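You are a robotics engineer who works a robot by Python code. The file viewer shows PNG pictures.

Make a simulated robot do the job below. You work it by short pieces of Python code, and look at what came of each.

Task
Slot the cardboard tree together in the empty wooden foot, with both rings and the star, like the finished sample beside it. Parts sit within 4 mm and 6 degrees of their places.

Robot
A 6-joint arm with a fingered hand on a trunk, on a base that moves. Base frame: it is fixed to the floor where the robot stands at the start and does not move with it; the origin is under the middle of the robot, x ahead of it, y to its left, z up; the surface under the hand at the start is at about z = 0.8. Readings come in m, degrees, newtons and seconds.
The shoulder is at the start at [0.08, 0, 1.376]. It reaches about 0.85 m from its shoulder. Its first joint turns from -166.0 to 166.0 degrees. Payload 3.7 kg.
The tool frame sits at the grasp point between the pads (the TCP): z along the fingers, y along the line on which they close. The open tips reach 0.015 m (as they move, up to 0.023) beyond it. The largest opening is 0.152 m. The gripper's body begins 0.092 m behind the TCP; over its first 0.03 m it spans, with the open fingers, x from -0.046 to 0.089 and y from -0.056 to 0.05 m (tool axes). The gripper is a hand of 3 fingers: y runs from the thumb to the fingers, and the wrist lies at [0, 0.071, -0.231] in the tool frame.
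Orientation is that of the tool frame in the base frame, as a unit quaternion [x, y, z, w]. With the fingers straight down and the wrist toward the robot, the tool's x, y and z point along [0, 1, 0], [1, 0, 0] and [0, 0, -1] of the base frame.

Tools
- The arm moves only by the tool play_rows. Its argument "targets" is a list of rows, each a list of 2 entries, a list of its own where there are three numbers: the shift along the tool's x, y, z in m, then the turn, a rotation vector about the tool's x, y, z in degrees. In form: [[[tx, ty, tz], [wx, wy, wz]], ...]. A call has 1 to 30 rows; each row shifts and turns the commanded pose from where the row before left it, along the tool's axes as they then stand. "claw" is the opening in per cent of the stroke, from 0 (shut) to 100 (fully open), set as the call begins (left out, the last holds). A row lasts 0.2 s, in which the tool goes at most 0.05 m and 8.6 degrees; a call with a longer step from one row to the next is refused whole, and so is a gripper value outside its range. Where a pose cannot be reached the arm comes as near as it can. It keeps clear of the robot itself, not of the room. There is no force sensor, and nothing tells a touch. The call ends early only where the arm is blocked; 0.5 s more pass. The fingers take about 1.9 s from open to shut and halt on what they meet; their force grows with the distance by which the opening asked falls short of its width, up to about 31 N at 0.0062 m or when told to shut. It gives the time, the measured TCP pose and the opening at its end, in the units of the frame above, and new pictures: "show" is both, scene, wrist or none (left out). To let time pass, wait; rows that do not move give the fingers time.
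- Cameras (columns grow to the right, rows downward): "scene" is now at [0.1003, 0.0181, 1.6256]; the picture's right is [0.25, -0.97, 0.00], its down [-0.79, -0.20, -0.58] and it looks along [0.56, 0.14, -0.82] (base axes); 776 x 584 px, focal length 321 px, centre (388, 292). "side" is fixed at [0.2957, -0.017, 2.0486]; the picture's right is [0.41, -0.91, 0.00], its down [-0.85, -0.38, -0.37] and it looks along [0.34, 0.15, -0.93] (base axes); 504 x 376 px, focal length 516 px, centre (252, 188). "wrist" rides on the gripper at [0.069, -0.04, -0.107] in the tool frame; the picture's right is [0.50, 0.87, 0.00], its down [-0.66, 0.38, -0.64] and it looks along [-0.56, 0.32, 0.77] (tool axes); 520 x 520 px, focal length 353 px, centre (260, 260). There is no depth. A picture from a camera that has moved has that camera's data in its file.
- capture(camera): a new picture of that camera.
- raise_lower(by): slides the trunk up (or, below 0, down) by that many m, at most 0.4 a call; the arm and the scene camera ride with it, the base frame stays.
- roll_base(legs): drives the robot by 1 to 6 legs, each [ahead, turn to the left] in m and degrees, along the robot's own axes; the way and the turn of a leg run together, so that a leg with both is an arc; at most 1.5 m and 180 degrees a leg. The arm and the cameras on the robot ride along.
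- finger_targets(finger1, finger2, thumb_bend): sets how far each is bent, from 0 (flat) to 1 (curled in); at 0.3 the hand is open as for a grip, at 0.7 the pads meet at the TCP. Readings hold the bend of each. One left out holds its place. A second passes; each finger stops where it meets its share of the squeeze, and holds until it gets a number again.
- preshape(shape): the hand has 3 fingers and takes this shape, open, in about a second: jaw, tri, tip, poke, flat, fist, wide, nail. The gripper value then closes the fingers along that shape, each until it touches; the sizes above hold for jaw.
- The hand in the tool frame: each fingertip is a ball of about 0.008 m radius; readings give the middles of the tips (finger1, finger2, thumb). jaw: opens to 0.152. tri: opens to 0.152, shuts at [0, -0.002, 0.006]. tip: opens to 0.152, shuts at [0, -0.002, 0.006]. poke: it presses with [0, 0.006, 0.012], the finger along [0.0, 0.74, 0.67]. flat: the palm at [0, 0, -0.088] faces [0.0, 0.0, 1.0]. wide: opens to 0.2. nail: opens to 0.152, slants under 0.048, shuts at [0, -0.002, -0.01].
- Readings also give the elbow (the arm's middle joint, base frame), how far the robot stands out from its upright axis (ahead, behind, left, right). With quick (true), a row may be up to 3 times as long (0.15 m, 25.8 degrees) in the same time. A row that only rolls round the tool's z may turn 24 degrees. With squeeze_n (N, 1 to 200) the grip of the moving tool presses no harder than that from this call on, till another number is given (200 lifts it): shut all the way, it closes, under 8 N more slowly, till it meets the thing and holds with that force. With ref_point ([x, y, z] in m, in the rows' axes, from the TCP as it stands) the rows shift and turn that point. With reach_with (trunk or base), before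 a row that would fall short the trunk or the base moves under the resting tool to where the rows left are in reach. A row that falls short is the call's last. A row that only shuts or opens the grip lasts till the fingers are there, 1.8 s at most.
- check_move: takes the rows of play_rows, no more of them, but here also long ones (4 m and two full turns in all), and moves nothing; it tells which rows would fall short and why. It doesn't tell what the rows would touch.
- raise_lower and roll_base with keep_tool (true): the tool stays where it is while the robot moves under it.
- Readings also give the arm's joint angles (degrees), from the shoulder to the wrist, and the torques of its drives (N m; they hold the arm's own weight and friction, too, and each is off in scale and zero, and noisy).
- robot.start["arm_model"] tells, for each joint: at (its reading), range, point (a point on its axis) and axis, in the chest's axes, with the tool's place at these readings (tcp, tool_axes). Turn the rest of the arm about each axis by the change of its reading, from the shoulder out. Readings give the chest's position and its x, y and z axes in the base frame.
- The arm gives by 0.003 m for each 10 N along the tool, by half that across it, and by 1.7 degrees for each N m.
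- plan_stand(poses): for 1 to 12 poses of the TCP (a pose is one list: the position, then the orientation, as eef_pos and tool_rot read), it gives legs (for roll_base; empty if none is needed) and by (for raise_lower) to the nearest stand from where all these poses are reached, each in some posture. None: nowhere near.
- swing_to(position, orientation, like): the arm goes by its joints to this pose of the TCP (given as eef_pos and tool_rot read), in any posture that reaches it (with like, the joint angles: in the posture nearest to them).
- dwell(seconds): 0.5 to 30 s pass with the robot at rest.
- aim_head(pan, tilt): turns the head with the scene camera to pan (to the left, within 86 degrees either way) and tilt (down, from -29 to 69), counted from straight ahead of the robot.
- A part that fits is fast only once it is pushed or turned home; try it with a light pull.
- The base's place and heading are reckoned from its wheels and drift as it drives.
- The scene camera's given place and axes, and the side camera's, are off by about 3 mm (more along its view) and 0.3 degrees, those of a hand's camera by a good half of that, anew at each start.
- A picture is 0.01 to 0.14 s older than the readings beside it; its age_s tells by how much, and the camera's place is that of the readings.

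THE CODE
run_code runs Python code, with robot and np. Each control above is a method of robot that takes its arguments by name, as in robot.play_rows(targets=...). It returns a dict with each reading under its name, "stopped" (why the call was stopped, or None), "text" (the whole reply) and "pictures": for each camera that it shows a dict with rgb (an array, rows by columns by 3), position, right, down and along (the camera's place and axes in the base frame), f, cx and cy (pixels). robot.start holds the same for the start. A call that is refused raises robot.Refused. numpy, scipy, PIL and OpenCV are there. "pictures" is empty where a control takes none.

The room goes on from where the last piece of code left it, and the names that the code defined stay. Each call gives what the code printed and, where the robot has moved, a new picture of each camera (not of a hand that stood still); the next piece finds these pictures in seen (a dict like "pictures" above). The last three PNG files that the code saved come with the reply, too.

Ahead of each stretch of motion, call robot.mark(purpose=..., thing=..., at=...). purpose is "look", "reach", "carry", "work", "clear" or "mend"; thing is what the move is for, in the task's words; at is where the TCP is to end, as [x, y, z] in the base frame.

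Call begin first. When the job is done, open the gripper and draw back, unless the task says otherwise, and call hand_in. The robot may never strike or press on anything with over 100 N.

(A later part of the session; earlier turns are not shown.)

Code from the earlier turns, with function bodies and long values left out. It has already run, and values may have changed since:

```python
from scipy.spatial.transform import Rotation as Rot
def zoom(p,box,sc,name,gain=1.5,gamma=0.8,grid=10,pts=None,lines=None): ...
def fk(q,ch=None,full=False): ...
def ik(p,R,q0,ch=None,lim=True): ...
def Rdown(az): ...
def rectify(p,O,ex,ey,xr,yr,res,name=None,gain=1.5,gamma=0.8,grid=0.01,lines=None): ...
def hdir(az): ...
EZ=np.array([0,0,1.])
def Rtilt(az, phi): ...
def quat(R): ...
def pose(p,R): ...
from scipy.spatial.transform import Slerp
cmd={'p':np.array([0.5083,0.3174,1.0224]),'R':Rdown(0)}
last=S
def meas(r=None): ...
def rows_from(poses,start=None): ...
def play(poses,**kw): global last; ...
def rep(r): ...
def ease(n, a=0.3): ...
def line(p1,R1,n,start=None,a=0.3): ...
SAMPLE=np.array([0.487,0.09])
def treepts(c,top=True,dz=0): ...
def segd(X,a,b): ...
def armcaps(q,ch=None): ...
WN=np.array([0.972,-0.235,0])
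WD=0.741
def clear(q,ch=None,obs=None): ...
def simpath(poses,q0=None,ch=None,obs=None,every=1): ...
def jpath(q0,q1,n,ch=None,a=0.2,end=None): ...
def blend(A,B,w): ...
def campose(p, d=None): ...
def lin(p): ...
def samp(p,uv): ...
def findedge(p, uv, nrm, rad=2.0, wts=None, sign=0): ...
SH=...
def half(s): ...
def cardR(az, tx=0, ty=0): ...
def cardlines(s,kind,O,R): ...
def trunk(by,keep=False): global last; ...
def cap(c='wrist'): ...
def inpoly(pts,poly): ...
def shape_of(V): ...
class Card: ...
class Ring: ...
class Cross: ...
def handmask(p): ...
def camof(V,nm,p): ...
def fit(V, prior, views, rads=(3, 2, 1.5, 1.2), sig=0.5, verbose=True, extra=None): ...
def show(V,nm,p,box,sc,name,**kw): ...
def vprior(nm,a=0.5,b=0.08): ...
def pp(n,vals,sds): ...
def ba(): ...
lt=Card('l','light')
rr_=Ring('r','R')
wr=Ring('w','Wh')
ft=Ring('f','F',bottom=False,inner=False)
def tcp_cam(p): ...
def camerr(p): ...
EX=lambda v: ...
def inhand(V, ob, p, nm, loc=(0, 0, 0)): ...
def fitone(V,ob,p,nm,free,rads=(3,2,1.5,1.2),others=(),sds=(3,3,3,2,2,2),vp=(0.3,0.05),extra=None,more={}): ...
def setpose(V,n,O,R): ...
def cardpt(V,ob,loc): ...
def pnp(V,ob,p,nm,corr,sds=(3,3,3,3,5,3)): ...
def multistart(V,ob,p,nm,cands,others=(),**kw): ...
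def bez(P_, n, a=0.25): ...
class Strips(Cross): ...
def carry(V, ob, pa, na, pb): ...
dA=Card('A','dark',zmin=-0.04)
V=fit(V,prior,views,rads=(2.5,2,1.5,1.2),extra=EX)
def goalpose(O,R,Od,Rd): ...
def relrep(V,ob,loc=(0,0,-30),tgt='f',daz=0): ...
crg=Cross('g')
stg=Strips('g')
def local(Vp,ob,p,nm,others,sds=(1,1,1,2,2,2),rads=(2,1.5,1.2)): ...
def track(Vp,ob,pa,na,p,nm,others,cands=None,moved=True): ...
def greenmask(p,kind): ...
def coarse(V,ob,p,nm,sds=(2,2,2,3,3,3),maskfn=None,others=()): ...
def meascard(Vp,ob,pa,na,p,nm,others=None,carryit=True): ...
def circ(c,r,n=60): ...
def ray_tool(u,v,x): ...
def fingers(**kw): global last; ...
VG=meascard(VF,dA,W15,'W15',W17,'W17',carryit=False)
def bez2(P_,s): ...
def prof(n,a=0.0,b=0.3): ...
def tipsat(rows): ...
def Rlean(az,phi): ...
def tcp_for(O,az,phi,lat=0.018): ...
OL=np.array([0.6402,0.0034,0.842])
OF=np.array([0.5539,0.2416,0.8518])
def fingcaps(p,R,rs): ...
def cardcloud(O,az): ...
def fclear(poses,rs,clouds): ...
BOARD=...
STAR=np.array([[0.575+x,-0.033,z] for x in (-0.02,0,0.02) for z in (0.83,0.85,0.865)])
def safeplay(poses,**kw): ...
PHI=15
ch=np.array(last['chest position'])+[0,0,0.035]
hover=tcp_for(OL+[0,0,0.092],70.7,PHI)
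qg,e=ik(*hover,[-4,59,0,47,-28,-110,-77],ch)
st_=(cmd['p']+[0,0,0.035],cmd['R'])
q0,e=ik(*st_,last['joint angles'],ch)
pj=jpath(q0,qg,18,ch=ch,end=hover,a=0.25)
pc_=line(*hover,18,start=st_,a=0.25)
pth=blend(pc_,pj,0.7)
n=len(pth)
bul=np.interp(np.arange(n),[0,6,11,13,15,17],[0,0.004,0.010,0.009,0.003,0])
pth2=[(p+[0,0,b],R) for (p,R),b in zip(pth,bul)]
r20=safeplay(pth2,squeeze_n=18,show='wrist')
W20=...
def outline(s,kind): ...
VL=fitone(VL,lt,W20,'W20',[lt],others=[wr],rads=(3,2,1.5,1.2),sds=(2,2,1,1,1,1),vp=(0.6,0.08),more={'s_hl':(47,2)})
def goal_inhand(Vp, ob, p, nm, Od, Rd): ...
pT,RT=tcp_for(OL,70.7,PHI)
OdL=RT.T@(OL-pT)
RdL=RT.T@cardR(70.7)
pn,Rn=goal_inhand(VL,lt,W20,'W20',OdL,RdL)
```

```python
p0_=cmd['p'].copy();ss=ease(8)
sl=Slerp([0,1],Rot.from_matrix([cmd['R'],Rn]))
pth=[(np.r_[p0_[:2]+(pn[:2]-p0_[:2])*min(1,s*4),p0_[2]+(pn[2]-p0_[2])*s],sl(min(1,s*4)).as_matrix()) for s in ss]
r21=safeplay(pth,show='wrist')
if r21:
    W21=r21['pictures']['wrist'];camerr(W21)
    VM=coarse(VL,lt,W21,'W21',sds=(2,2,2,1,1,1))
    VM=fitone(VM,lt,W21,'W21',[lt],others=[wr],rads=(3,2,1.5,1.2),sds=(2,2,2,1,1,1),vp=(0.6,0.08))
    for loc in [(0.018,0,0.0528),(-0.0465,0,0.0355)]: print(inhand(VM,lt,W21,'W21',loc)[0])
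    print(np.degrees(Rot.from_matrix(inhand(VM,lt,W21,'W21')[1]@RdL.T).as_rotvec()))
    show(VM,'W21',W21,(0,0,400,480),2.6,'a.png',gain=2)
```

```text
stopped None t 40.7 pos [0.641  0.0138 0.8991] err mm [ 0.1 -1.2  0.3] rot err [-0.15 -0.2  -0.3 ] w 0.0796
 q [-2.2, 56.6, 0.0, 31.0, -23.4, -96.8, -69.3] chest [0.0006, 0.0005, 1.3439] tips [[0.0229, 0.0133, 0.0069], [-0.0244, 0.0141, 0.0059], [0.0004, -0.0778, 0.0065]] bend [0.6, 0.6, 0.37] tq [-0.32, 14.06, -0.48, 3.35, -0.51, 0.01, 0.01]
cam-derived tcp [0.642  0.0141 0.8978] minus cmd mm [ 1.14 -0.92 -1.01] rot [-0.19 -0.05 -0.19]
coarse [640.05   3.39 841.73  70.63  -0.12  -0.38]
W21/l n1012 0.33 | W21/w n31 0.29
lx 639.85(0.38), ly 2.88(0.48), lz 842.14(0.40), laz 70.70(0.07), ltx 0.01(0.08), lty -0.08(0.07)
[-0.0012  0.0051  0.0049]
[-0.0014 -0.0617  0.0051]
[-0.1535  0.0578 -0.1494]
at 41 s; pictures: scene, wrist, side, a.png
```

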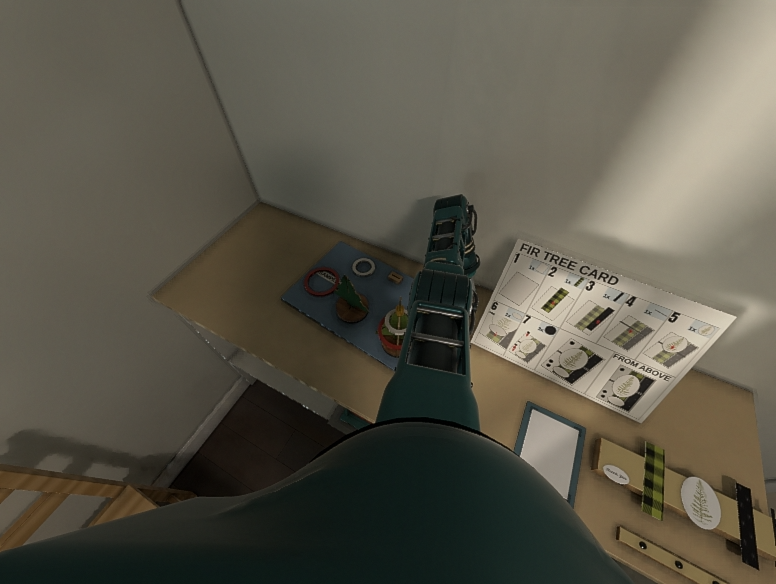

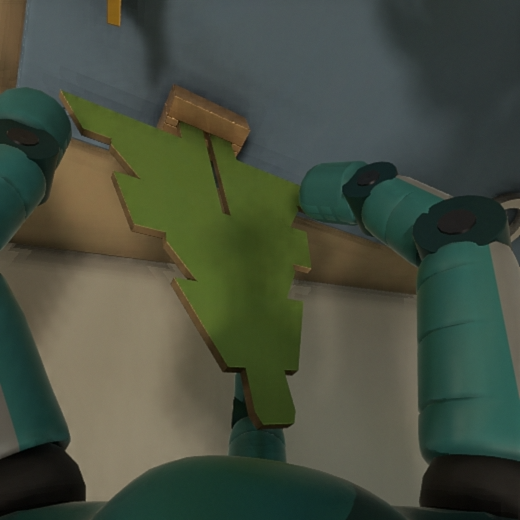

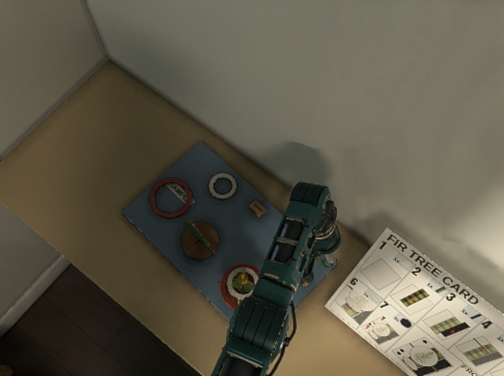

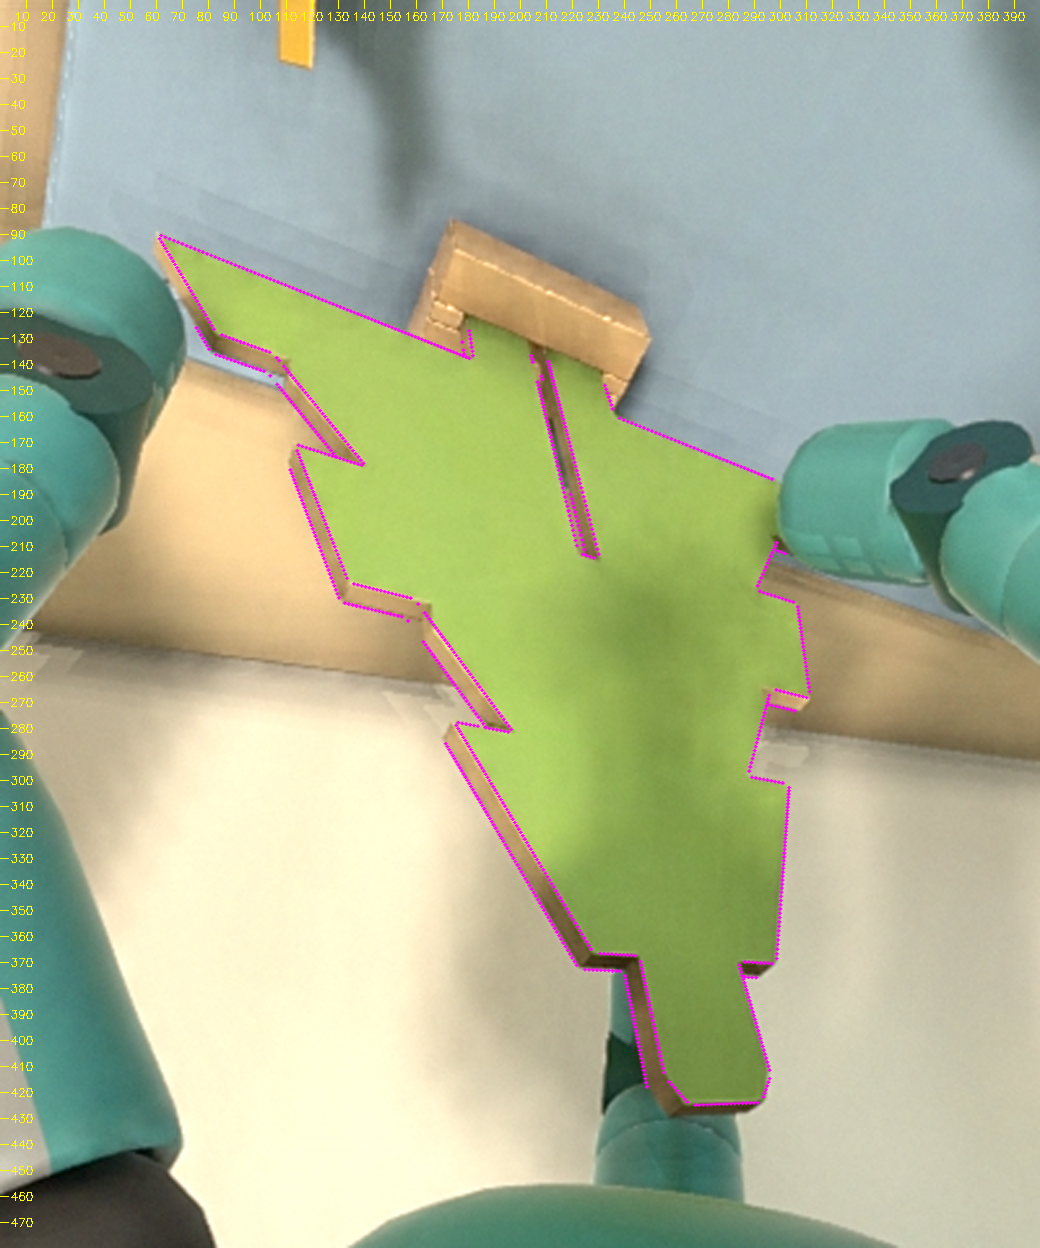

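```python
r22=fingers(finger1=0.71,finger2=0.71,thumb_bend=0.41)
W22=cap();camerr(W22)
def measL(Vp,ob,p,nm,others=(),sds=(2,2,2,2,2,2)):
    Vn=coarse(Vp,ob,p,nm,sds=sds)
    Vn=fitone(Vn,ob,p,nm,[ob],others=list(others),rads=(3,2,1.5,1.2),sds=sds,vp=(0.6,0.08))
    print('pinch pt',inhand(Vn,ob,p,nm,(0.018,0,0.0528))[0],'notch pt',inhand(Vn,ob,p,nm,(-0.0465,0,0.0355))[0],'rot',np.degrees(Rot.from_matrix(inhand(Vn,ob,p,nm)[1]@RdL.T).as_rotvec()).round(2))
    return Vn
VN=measL(VM,lt,W22,'W22',[wr])
show(VN,'W22',W22,(0,0,400,480),2.6,'a.png',gain=2)
```

```text
stopped None t 42.0 pos [0.6411 0.0138 0.8989] err mm [ 0.2 -1.2  0.1] rot err [-0.15 -0.2  -0.3 ] w 0.0532
 q [-2.2, 56.7, 0.0, 30.9, -23.4, -96.7, -69.2] chest [0.0004, -0.0, 1.3439] tips [[0.0084, 0.0051, 0.0052], [-0.0082, 0.0048, 0.0064], [0.0, -0.0636, 0.0054]] bend [0.7, 0.7, 0.42] tq [0.55, 13.5, -1.49, 3.67, -0.48, -0.04, -0.12]
cam-derived tcp [0.6421 0.0142 0.8976] minus cmd mm [ 1.16 -0.86 -1.21] rot [-0.21 -0.06 -0.2 ]
coarse [639.5    3.15 841.88  70.57  -1.44  -0.9 ]
W22/l n918 0.30 | W22/w n175 0.16
lx 639.42(0.37), ly 2.79(0.37), lz 842.25(0.38), laz 70.63(0.07), ltx -1.30(0.08), lty -0.69(0.06)
pinch pt [0.0005 0.0044 0.0042] notch pt [-0.     -0.0624  0.0051] rot [-0.79 -1.22 -0.45]
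at 42 s; pictures: scene, wrist, side, a.png
```

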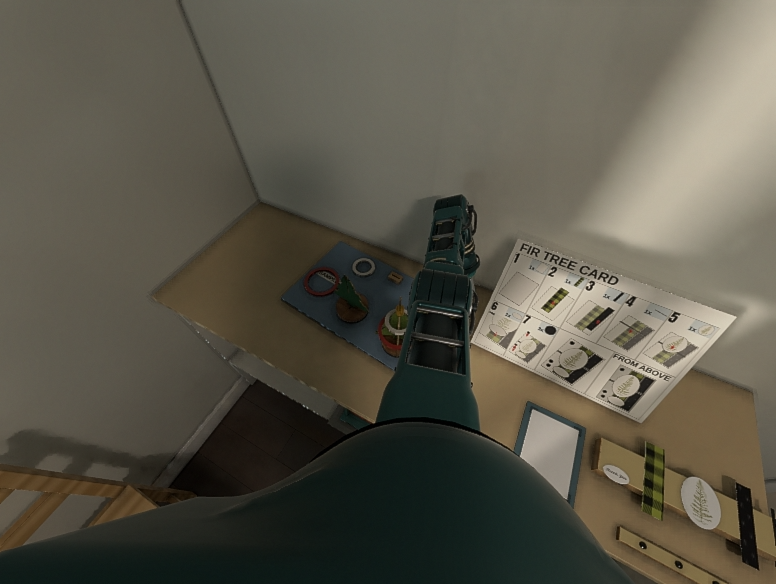

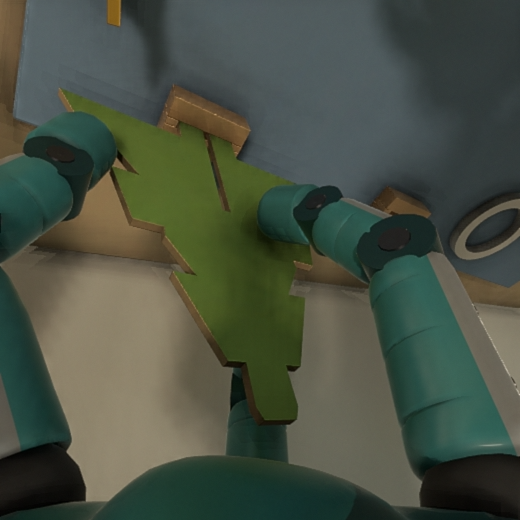

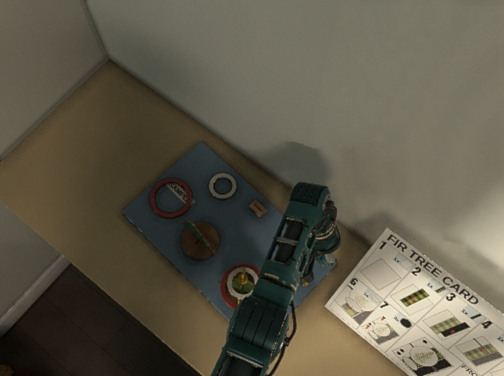

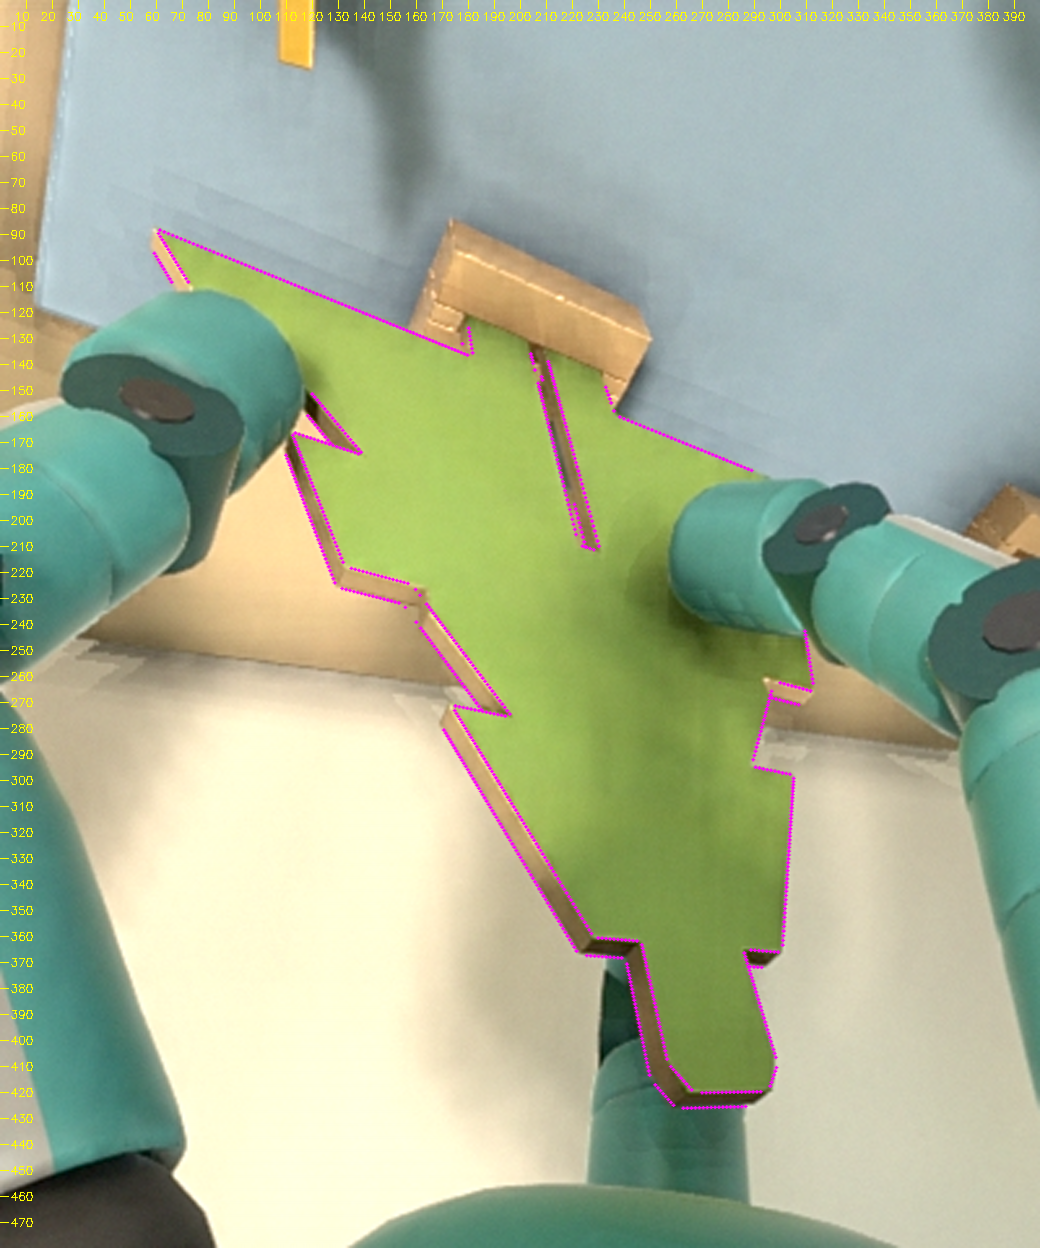

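```python
r23=fingers(finger1=0.725,finger2=0.725,thumb_bend=0.415)
W23=cap();VO=measL(VN,lt,W23,'W23',[wr])
robot.mark(purpose='carry',thing='light green cardboard tree half',at=tcp_for(OF,160.7,PHI)[0].tolist())
a,b=inhand(VO,lt,W23,'W23',(0.018,0,0.0528))
if abs(a[0])<0.002 and abs(a[1]-0.004)<0.003:
    r24=safeplay(line(cmd['p']+[0,0,0.04],cmd['R'],6),show='wrist')
    W24=r24['pictures']['wrist'];camerr(W24)
    lB=Card('B','light',zmin=-0.04)
    VO=setpose(VO,'B',*lt.pose(VO))
    VP=measL(carry(VO,lB,W23,'W23',W24),lB,W24,'W24',[wr])
    show(VP,'W24',W24,(0,0,400,480),2.6,'a.png',gain=2)
    O,R=lB.pose(VP);c=camof(VP,'W24',W24)
    rectify(c,O+R[:,1]*0.0015,R[:,0],R[:,2],(-0.025,0.025),(-0.04,0.005),0.00006,'b.png',gain=2,grid=0.005);
```

```text
stopped None t 42.9 pos [0.641  0.0138 0.8987] err mm [ 0.1 -1.2 -0.1] rot err [-0.15 -0.2  -0.3 ] w 0.0532
 q [-2.2, 56.6, 0.0, 30.9, -23.4, -96.7, -69.2] chest [0.0005, -0.0, 1.3439] tips [[0.0067, 0.0035, 0.0066], [-0.0069, 0.0042, 0.0064], [0.0, -0.0636, 0.0054]] bend [0.7, 0.7, 0.42] tq [-0.4, 13.95, -1.4, 3.98, -0.47, -0.1, 0.02]
coarse [639.42   2.92 842.04  70.61  -1.46  -1.47]
W23/l n917 0.29 | W23/w n179 0.16
lx 639.35(0.37), ly 2.61(0.38), lz 842.34(0.38), laz 70.66(0.07), ltx -1.33(0.08), lty -1.24(0.06)
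pinch pt [0.0005 0.0038 0.0036] notch pt [-0.0001 -0.0629  0.0051] rot [-1.34 -1.25 -0.49]
stopped None t 44.4 pos [0.6424 0.0146 0.9386] err mm [ 1.5 -0.4 -0.2] rot err [-0.28 -0.29 -0.31] w 0.0532
 q [-2.2, 55.4, 0.0, 42.4, -24.3, -106.0, -73.4] chest [0.0004, -0.0001, 1.3439] tips [[0.0067, 0.0035, 0.0066], [-0.0069, 0.0042, 0.0064], [0.0, -0.0636, 0.0054]] bend [0.7, 0.7, 0.42] tq [-0.05, 13.8, -1.47, 3.88, -0.34, -0.1, -0.06]
cam-derived tcp [0.6438 0.0146 0.9387] minus cmd mm [ 2.89 -0.37 -0.16] rot [-0.15 -0.26 -0.2 ]
coarse [640.96   3.56 883.3   70.6   -1.19  -1.5 ]
W24/B n1020 0.28 | W24/w n199 0.15
Bx 640.12(0.33), By 2.38(0.34), Bz 882.88(0.39), Baz 70.70(0.07), Btx -1.08(0.07), Bty -1.18(0.06)
pinch pt [0.0006 0.0038 0.0034] notch pt [ 0.0001 -0.063   0.0049] rot [-1.27 -0.83 -0.38]
at 44 s; pictures: scene, wrist, side, a.png, b.png
```

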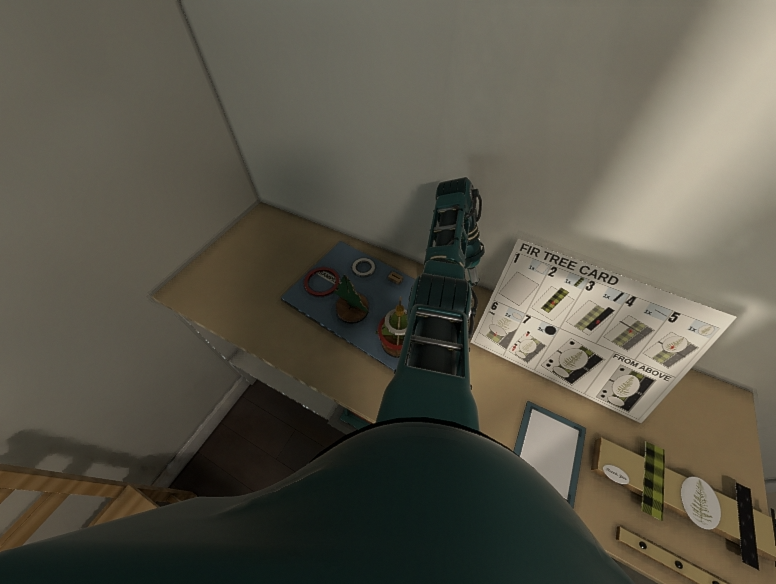

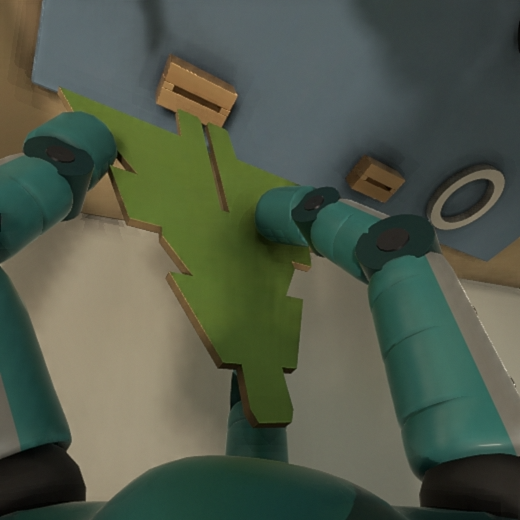

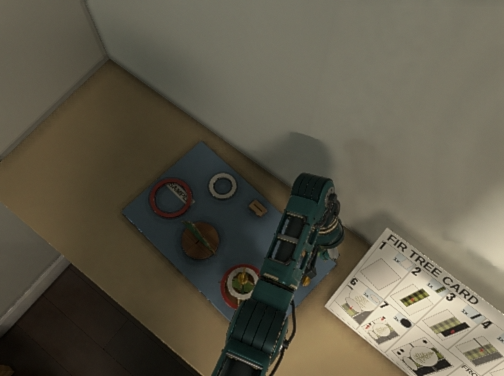

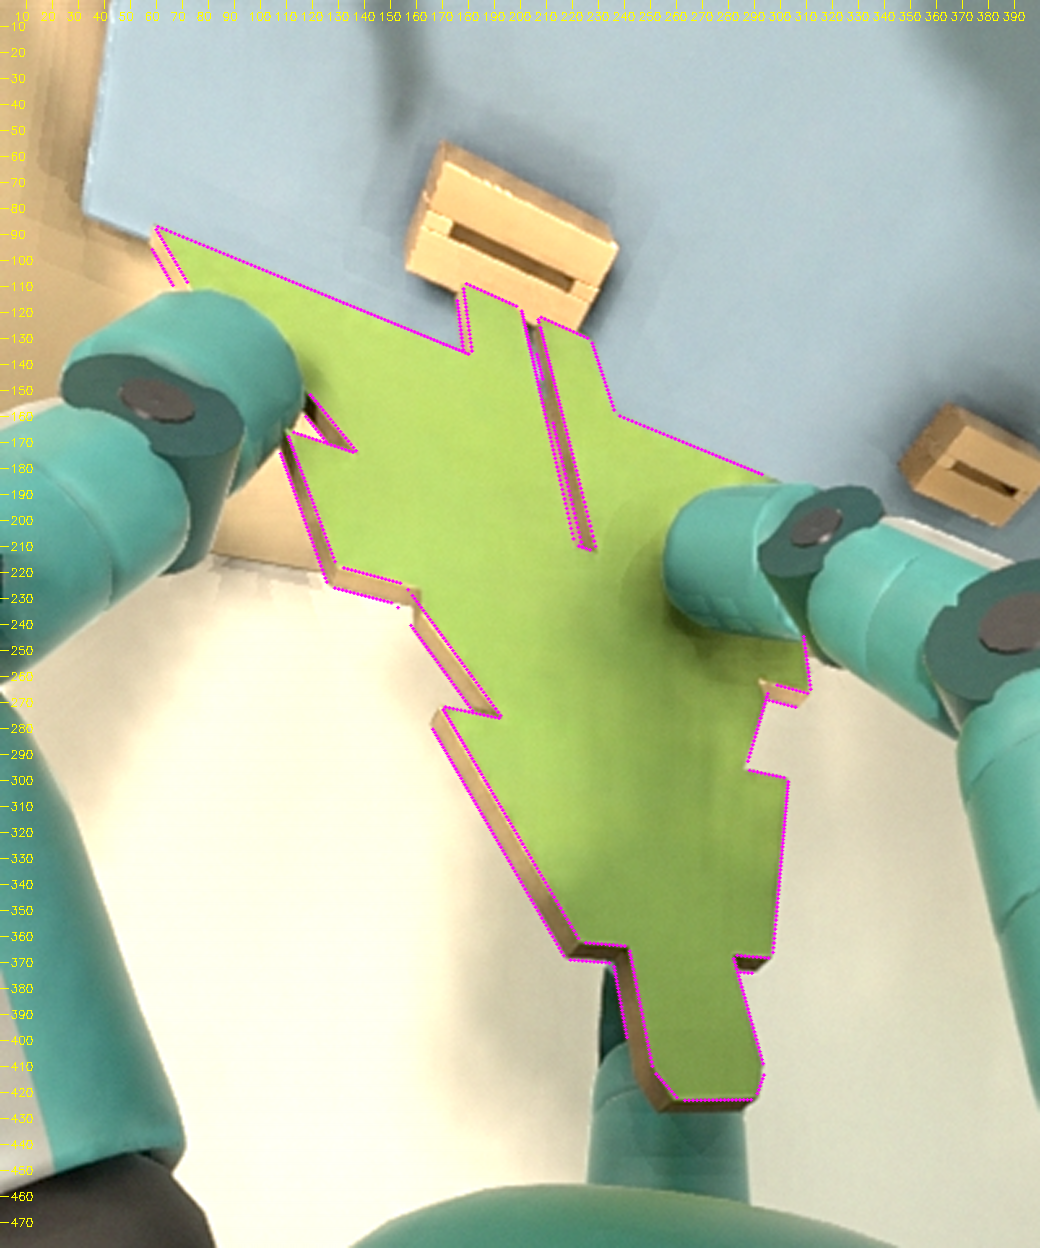

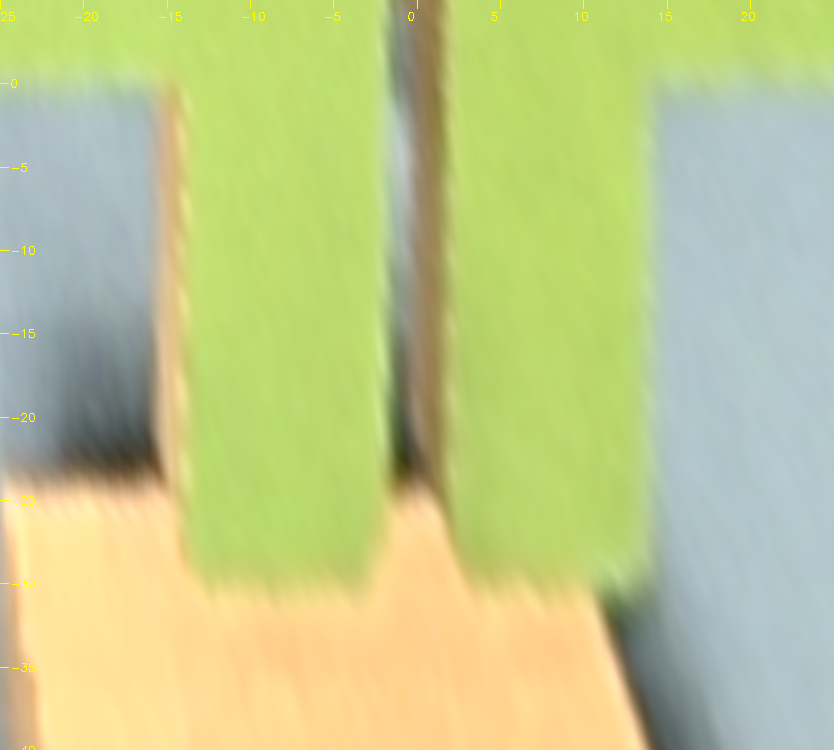

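```python
from scipy.spatial import cKDTree
hO,hR=inhand(VP,lB,W24,'W24')
def tool_for(O,R): Rt=R@hR.T;return np.array(O)-Rt@hO,Rt
Og=OF+hdir(160.7)*0.002+[0,0,0.163]
pg,Rg=tool_for(Og,cardR(160.7));pg=pg-np.array([0.002,0.001,-0.001])
ch=np.array(last['chest position'])
qg,e=ik(pg,Rg,[-29,53,0,76,-19,-111,-142],ch);print(pg,qg,e)
n=19;s=ease(n,0.25);sl=Slerp([0,1],Rot.from_matrix([cmd['R'],Rg]))
B=bez2([cmd['p'],cmd['p']+[0.0,0.015,0.05],[0.645,0.13,1.04],[0.60,0.225,1.085],pg+[0.0,0,0.012],pg],s)
u=np.clip((np.arange(1,n+1)-1)/15.0,0,1);u=0.5*u+0.5*(3*u**2-2*u**3)
pth=[(b,sl(x).as_matrix()) for b,x in zip(B,u)]
simpath(pth,every=2)
cc=cardcloud([0,0,0],0)
TS=cKDTree(treepts(SAMPLE));TD=cKDTree(cardcloud(OF,70.7))
def carried(p,R): return p+(hO+cc@hR.T)@R.T
print('sample',[int(TS.query(carried(*x))[0].min()*1000) for x in pth]);print('dark',[int(TD.query(carried(*x))[0].min()*1000) for x in pth]);print('wall',[int((WD-carried(*x)@WN).min()*1000) for x in pth])
print(fclear(pth,(0.008,0.008,0.063),{'sample':treepts(SAMPLE),'board':BOARD}))
print([round(float(np.linalg.norm(r[1])),1) for r in rows_from(pth)],robot.check_move(targets=rows_from(pth))['text'][:200])
```

```text
[0.5375 0.2463 1.071 ] [ -29.7865   52.8047    0.       78.4449  -21.8922 -112.4591 -142.7737] 3.587378121554939e-13
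0 [0.641 0.017 0.944] [  -3.   55.   44.  -24. -107.  -74.] err 0.0 clear obs 0.102 wall 0.065
2 [0.641 0.029 0.963] [  -4.   55.   47.  -26. -108.  -82.] err 0.0 clear obs 0.106 wall 0.063
4 [0.639 0.057 0.988] [  -7.   56.   52.  -27. -109.  -92.] err 0.0 clear obs 0.111 wall 0.064
6 [0.634 0.089 1.011] [ -10.   57.   55.  -27. -108. -104.] err 0.0 clear obs 0.117 wall 0.069
8 [0.625 0.123 1.031] [ -14.   57.   59.  -26. -107. -115.] err 0.0 clear obs 0.125 wall 0.078
10 [0.612 0.157 1.048] [ -18.   57.   62.  -24. -107. -126.] err 0.0 clear obs 0.134 wall 0.093
12 [0.595 0.19  1.063] [ -22.   57.   67.  -23. -107. -135.] err 0.0 clear obs 0.144 wall 0.115
14 [0.572 0.22  1.074] [ -26.   56.   71.  -21. -109. -142.] err 0.0 clear obs 0.154 wall 0.144
16 [0.548 0.24  1.077] [ -29.   54.   76.  -21. -112. -143.] err 0.0 clear obs 0.158 wall 0.171
18 [0.537 0.246 1.071] [ -30.   53.   78.  -22. -112. -143.] err 0.0 clear obs 0.157 wall 0.183
sample [110, 109, 108, 107, 106, 106, 107, 110, 110, 112, 116, 118, 122, 127, 134, 139, 141, 143, 143]
dark [176, 172, 165, 155, 141, 127, 113, 98, 84, 69, 55, 44, 38, 40, 28, 17, 15, 13, 10]
wall [117, 121, 121, 117, 114, 112, 110, 109, 110, 113, 118, 126, 136, 148, 162, 177, 189, 198, 201]
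{'sample': [97, 95, 92, 89, 88, 88, 90, 94, 100, 105, 111, 117, 123, 130, 136, 141, 144, 145, 144], 'board': [56, 59, 67, 80, 96, 114, 134, 155, 178, 202, 219, 236, 254, 273, 292, 308, 318, 324, 325]}
[0.0, 3.6, 4.6, 5.5, 6.2, 6.8, 7.2, 7.4, 7.5, 7.4, 7.2, 6.8, 6.2, 5.5, 4.6, 3.6, 0.0, 0.0, 0.0] every row is in reach
fingertips at the last pose, as now bent (base frame): [[0.532, 0.24, 1.066], [0.536, 0.253, 1.066], [0.595, 0.225, 1.05]]
at 44 s; pictures: scene, wrist, side
```

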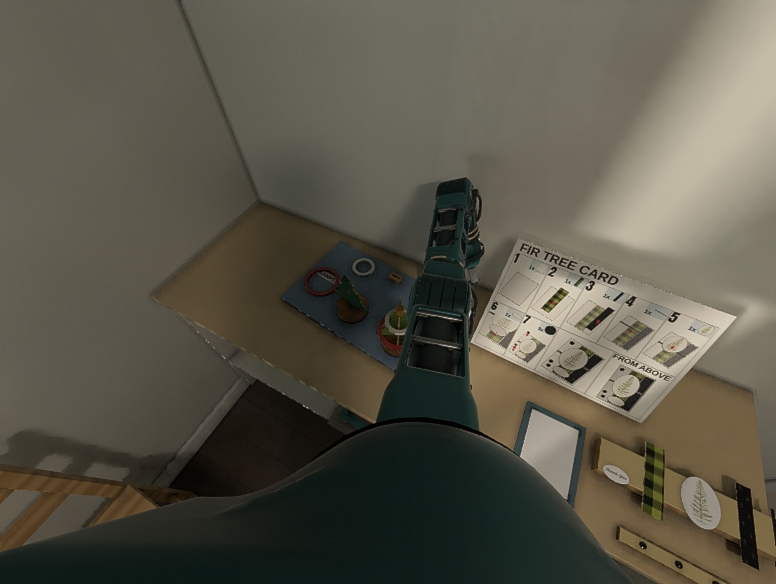

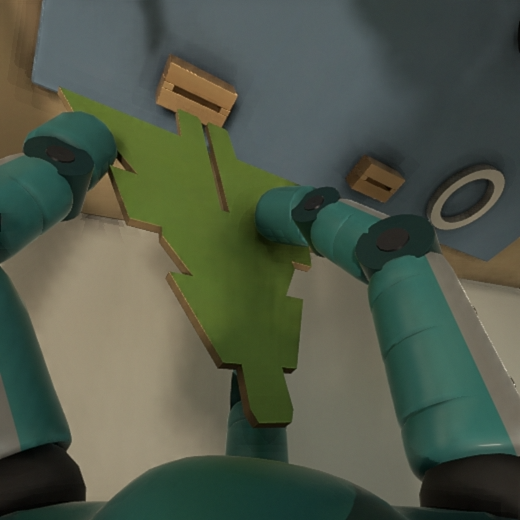

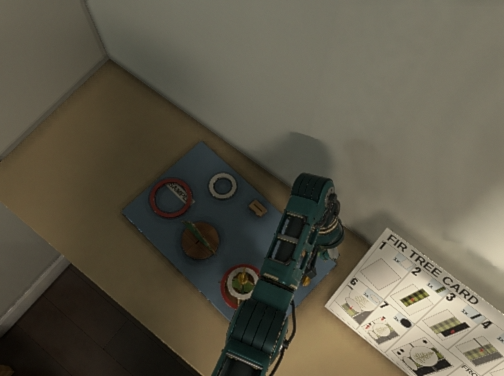

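```python
r25=safeplay(pth,show='wrist');W25=r25['pictures']['wrist'];camerr(W25)
dA.zmin=-0.012
VQ=carry(VP,lB,W24,'W24',W25)
for k in['x','y','z','az','tx','ty']: VQ['A'+k]=VG['A'+k]
for k in['x','y','z','az']: VQ['g'+k]=VG['g'+k]
def both(Vp,p,nm,rads=(3,2,1.5,1.2),sdA=(1,1,0.3,1,2,1),others=None,coarseA=False):
    Vn=coarse(Vp,lB,p,nm,others=[dA])
    if coarseA: Vn=coarse(Vn,dA,p,nm,sds=sdA,others=[lB])
    pr={**vprior(nm,0.7,0.1),**pp('B',[Vn['B'+k] for k in['x','y','z','az','tx','ty']],(2,2,2,2,2,2)),**pp('A',[Vn['A'+k] for k in['x','y','z','az','tx','ty']],sdA)}
    pr.update({'gx':(553.9,0.7),'gy':(241.5,0.7),'gaz':(70.72,0.1)});pr['Az']=(851.85,0.3)
    Vn=fit(Vn,pr,{nm:(p,[lB,dA,crg,stg,ft]+([rr_,wr] if others is None else others))},rads=rads)
    OA,RA=dA.pose(Vn);OB,RB=lB.pose(Vn)
    for name,loc in [('mouth',(0,0,-30)),('slot end',(0,0,47))]:
        d=RA.T@(cardpt(Vn,lB,loc)-OA)*1000;print('light %s in dark frame: across(dark slot) %.2f lateral %.2f height %.1f'%(name,*d))
    d=RB.T@(cardpt(Vn,dA,(0,0,122))-OB)*1000;print('dark top in light frame: lateral %.2f across %.2f height %.1f'%tuple(d))
    relrep(Vn,lB,tgt='g',daz=90);relrep(Vn,dA,tgt='g')
    return Vn
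VQ=both(VQ,W25,'W25')
show(VQ,'W25',W25,(40,0,340,240),4.5,'a.png',gain=2.2)
```

```text
stopped None t 48.8 pos [0.5392 0.2448 1.0706] err mm [ 1.7 -1.5 -0.4] rot err [ 0.24  0.   -0.22] w 0.0532
 q [-29.4, 53.0, 0.0, 78.2, -21.6, -112.4, -142.6] chest [0.0005, 0.0002, 1.3439] tips [[0.0067, 0.0035, 0.0066], [-0.0069, 0.0042, 0.0064], [0.0, -0.0636, 0.0054]] bend [0.7, 0.7, 0.42] tq [0.76, 12.97, -1.46, 4.04, -0.14, 0.62, -0.07]
cam-derived tcp [0.5402 0.2475 1.0715] minus cmd mm [2.78 1.25 0.48] rot [ 0.25  0.05 -0.35]
coarse [ 552.11  243.13 1016.18  160.      0.03   -0.53]
W25/B n992 0.27 | W25/A n298 0.19 | W25/g n36 0.43 | W25/g n93 0.54 | W25/f n71 0.22 | W25/r n32 0.19 | W25/w n4 0.06
Bx 551.58(0.24), By 241.88(0.23), Bz 1015.78(0.29), Baz 160.46(0.07), Btx 0.17(0.07), Bty -0.63(0.08), Ax 553.10(0.09), Ay 242.30(0.21), Az 851.83(0.28), Aaz 70.68(0.10), Atx -1.50(0.09), Aty 0.06(0.14), gx 554.16(0.11), gy 241.47(0.13), gaz 70.64(0.08)
light mouth in dark frame: across(dark slot) -1.14 lateral -1.88 height 133.9
light slot end in dark frame: across(dark slot) -1.01 lateral -4.74 height 210.9
dark top in light frame: lateral 1.44 across -1.16 height -42.0
B at (0, 0, -30): along 2.90 across 0.56 up 149.90 | yaw -0.17 tx 0.17 ty -0.63
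A at (0, 0, -30): along 0.40 across 0.49 up -14.05 | yaw 0.04 tx -1.50 ty 0.06
at 49 s; pictures: scene, wrist, side, a.png
```

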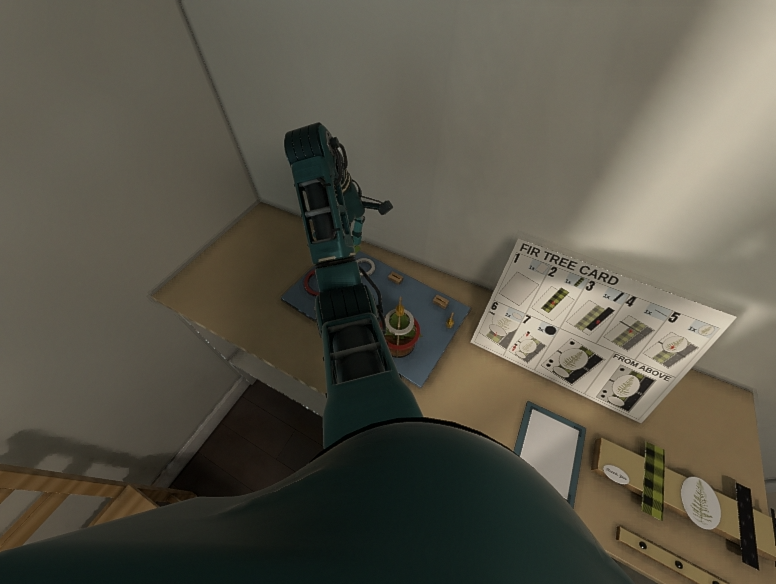

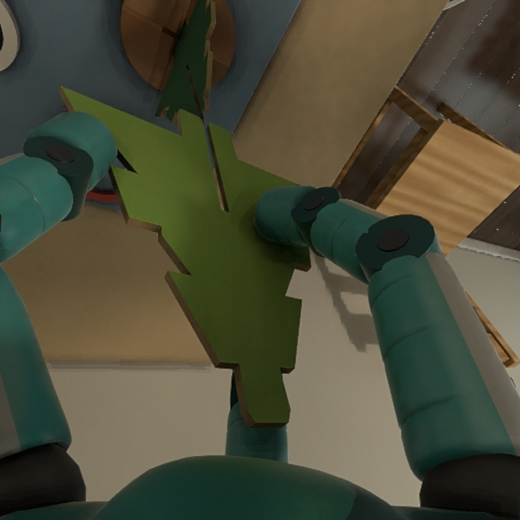

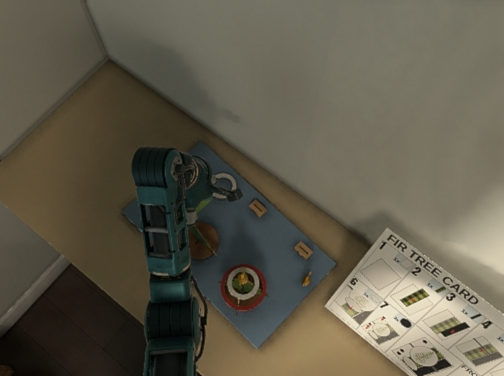

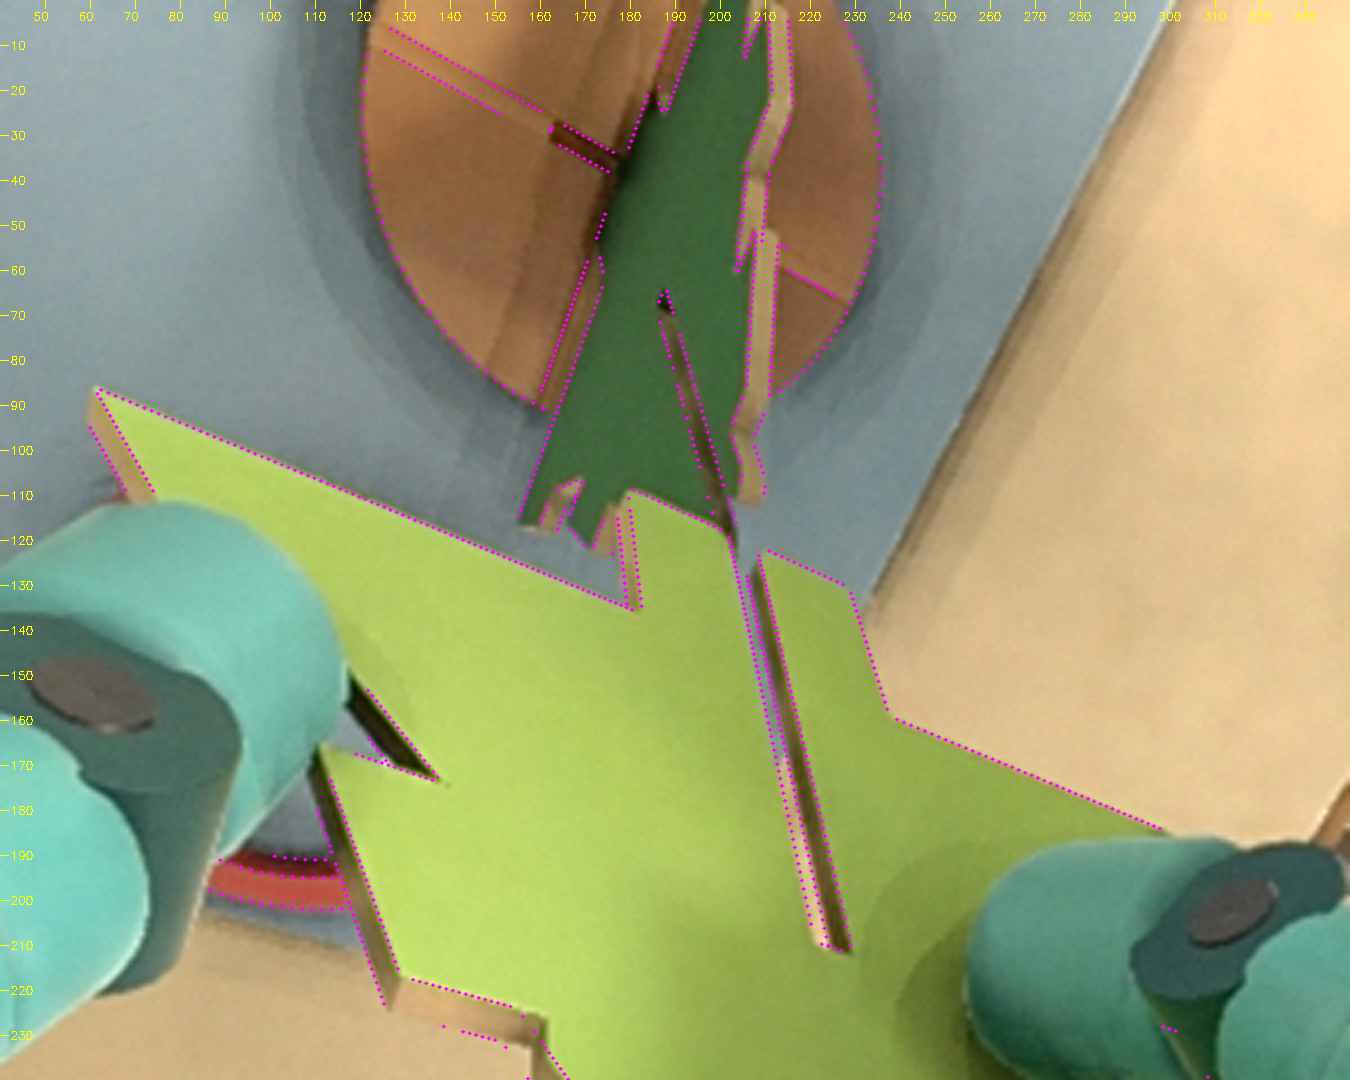

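```python
def half(s):
    return np.array([(s['tab'],-s['tabL']),(s['tab'],0),(s['w0'],0),(s['w1'],s['h1']),(43.2,s['h1']),(43.2,s['h1']+2.6),(s['w2i'],s['h2']),(s['w2'],s['h2']),(s['w3'],s['h3']),(25.0,s['h3']),(25.0,s['h3']+2.6),(s['w4i'],s['h4']),(s['w4'],s['h4']),(s['w5'],s['h5']),(s['peg'],s['h5']),(s['peg'],s['h6']-2.5),(s['peg']-2,s['h6'])])
def outline(s,kind):
    h=half(s)
    if kind=='dark': R_=np.r_[[(0,-s['tabL'])],h[:-1],[(4.4,s['h6']),(3.2,s['h6']),(s['slot'],s['h6']-4),(s['slot'],s['hs']),(0,s['hs'])]]
    else: R_=np.r_[[(0,s['hl']),(s['slot'],s['hl']),(s['slot'],-s['tabL']+4),(3.1,-s['tabL'])],h,[(0,s['h6'])]]
    L=R_[::-1]*[-1,1]
    return np.r_[R_[1:-1],L[1:-1]]/1000
VQ=both(VQ,W25,'W25',rads=(1.5,1.2))
tgtm=cardpt(VQ,dA,(0,0,51));Od=tgtm+[0,0,0.030]
pn,Rn=goalpose(*lB.pose(VQ),Od,cardR(160.7));print(pn-cmd['p'])
top=np.r_[pn[:2],cmd['p'][2]-0.003]
pth=line(top,Rn,2)+[(np.r_[pn[:2],top[2]-d],Rn) for d in (0.003,0.006,0.009,0.013,0.019,0.028,0.040,0.052,0.063,0.072,0.077)]+[(pn,Rn)]
r26=safeplay(pth,show='wrist');W26=r26['pictures']['wrist'];camerr(W26)
VR=both(carry(VQ,lB,W25,'W25',W26),W26,'W26',coarseA=True)
show(VR,'W26',W26,(40,0,340,260),4.5,'a.png',gain=2.2)
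```

```text
coarse [ 551.49  242.33 1015.93  160.08    0.13   -0.56]
W25/B n992 0.27 | W25/A n298 0.19 | W25/g n36 0.43 | W25/g n94 0.51 | W25/f n71 0.21 | W25/r n32 0.20 | W25/w n4 0.07
Bx 551.57(0.24), By 241.87(0.23), Bz 1015.80(0.29), Baz 160.46(0.07), Btx 0.17(0.06), Bty -0.63(0.08), Ax 553.10(0.10), Ay 242.33(0.22), Az 851.83(0.28), Aaz 70.66(0.09), Atx -1.50(0.09), Aty 0.04(0.14), gx 554.12(0.11), gy 241.49(0.12), gaz 70.64(0.08)
light mouth in dark frame: across(dark slot) -1.13 lateral -1.88 height 134.0
light slot end in dark frame: across(dark slot) -0.96 lateral -4.73 height 210.9
dark top in light frame: lateral 1.44 across -1.15 height -42.0
B at (0, 0, -30): along 2.86 across 0.57 up 149.91 | yaw -0.18 tx 0.17 ty -0.63
A at (0, 0, -30): along 0.43 across 0.46 up -14.05 | yaw 0.02 tx -1.50 ty 0.04
[-0.0004  0.0009 -0.0831]
stopped None t 51.9 pos [0.5398 0.2464 0.9871] err mm [ 2.7 -0.8 -0.8] rot err [-0.    0.11 -0.1 ] w 0.0532
 q [-29.8, 45.5, 0.0, 74.0, -20.9, -101.0, -138.5] chest [0.0005, 0.0001, 1.3439] tips [[0.0067, 0.0035, 0.0066], [-0.0069, 0.0042, 0.0064], [0.0, -0.0636, 0.0054]] bend [0.7, 0.7, 0.42] tq [0.22, 12.85, -1.31, 4.48, -0.29, 0.5, 0.0]
cam-derived tcp [0.5388 0.2487 0.9869] minus cmd mm [ 1.74  1.51 -0.96] rot [-0.19  0.17  0.  ]
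coarse [551.18 244.11 931.65 160.67   0.31   0.03]
coarse [551.73 243.98 851.88  71.26  -1.44   0.24]
W26/B n851 0.27 | W26/A n374 0.29 | W26/g n24 0.27 | W26/g n103 0.31 | W26/f n75 0.21 | W26/r n144 0.13
Bx 551.64(0.15), By 243.08(0.17), Bz 931.32(0.20), Baz 160.97(0.05), Btx 0.37(0.06), Bty 0.06(0.08), Ax 554.14(0.13), Ay 241.71(0.20), Az 851.84(0.27), Aaz 69.51(0.13), Atx -2.50(0.10), Aty 0.27(0.15), gx 553.88(0.08), gy 241.60(0.12), gaz 70.77(0.07)
light mouth in dark frame: across(dark slot) -0.01 lateral 0.63 height 49.6
light slot end in dark frame: across(dark slot) 0.13 lateral -2.65 height 126.5
dark top in light frame: lateral 2.46 across 0.06 height 42.4
B at (0, 0, -30): along 2.58 across -0.47 up 65.43 | yaw 0.20 tx 0.37 ty 0.06
A at (0, 0, -30): along 0.02 across -1.52 up -14.02 | yaw -1.26 tx -2.50 ty 0.27
at 52 s; pictures: scene, wrist, side, a.png
```

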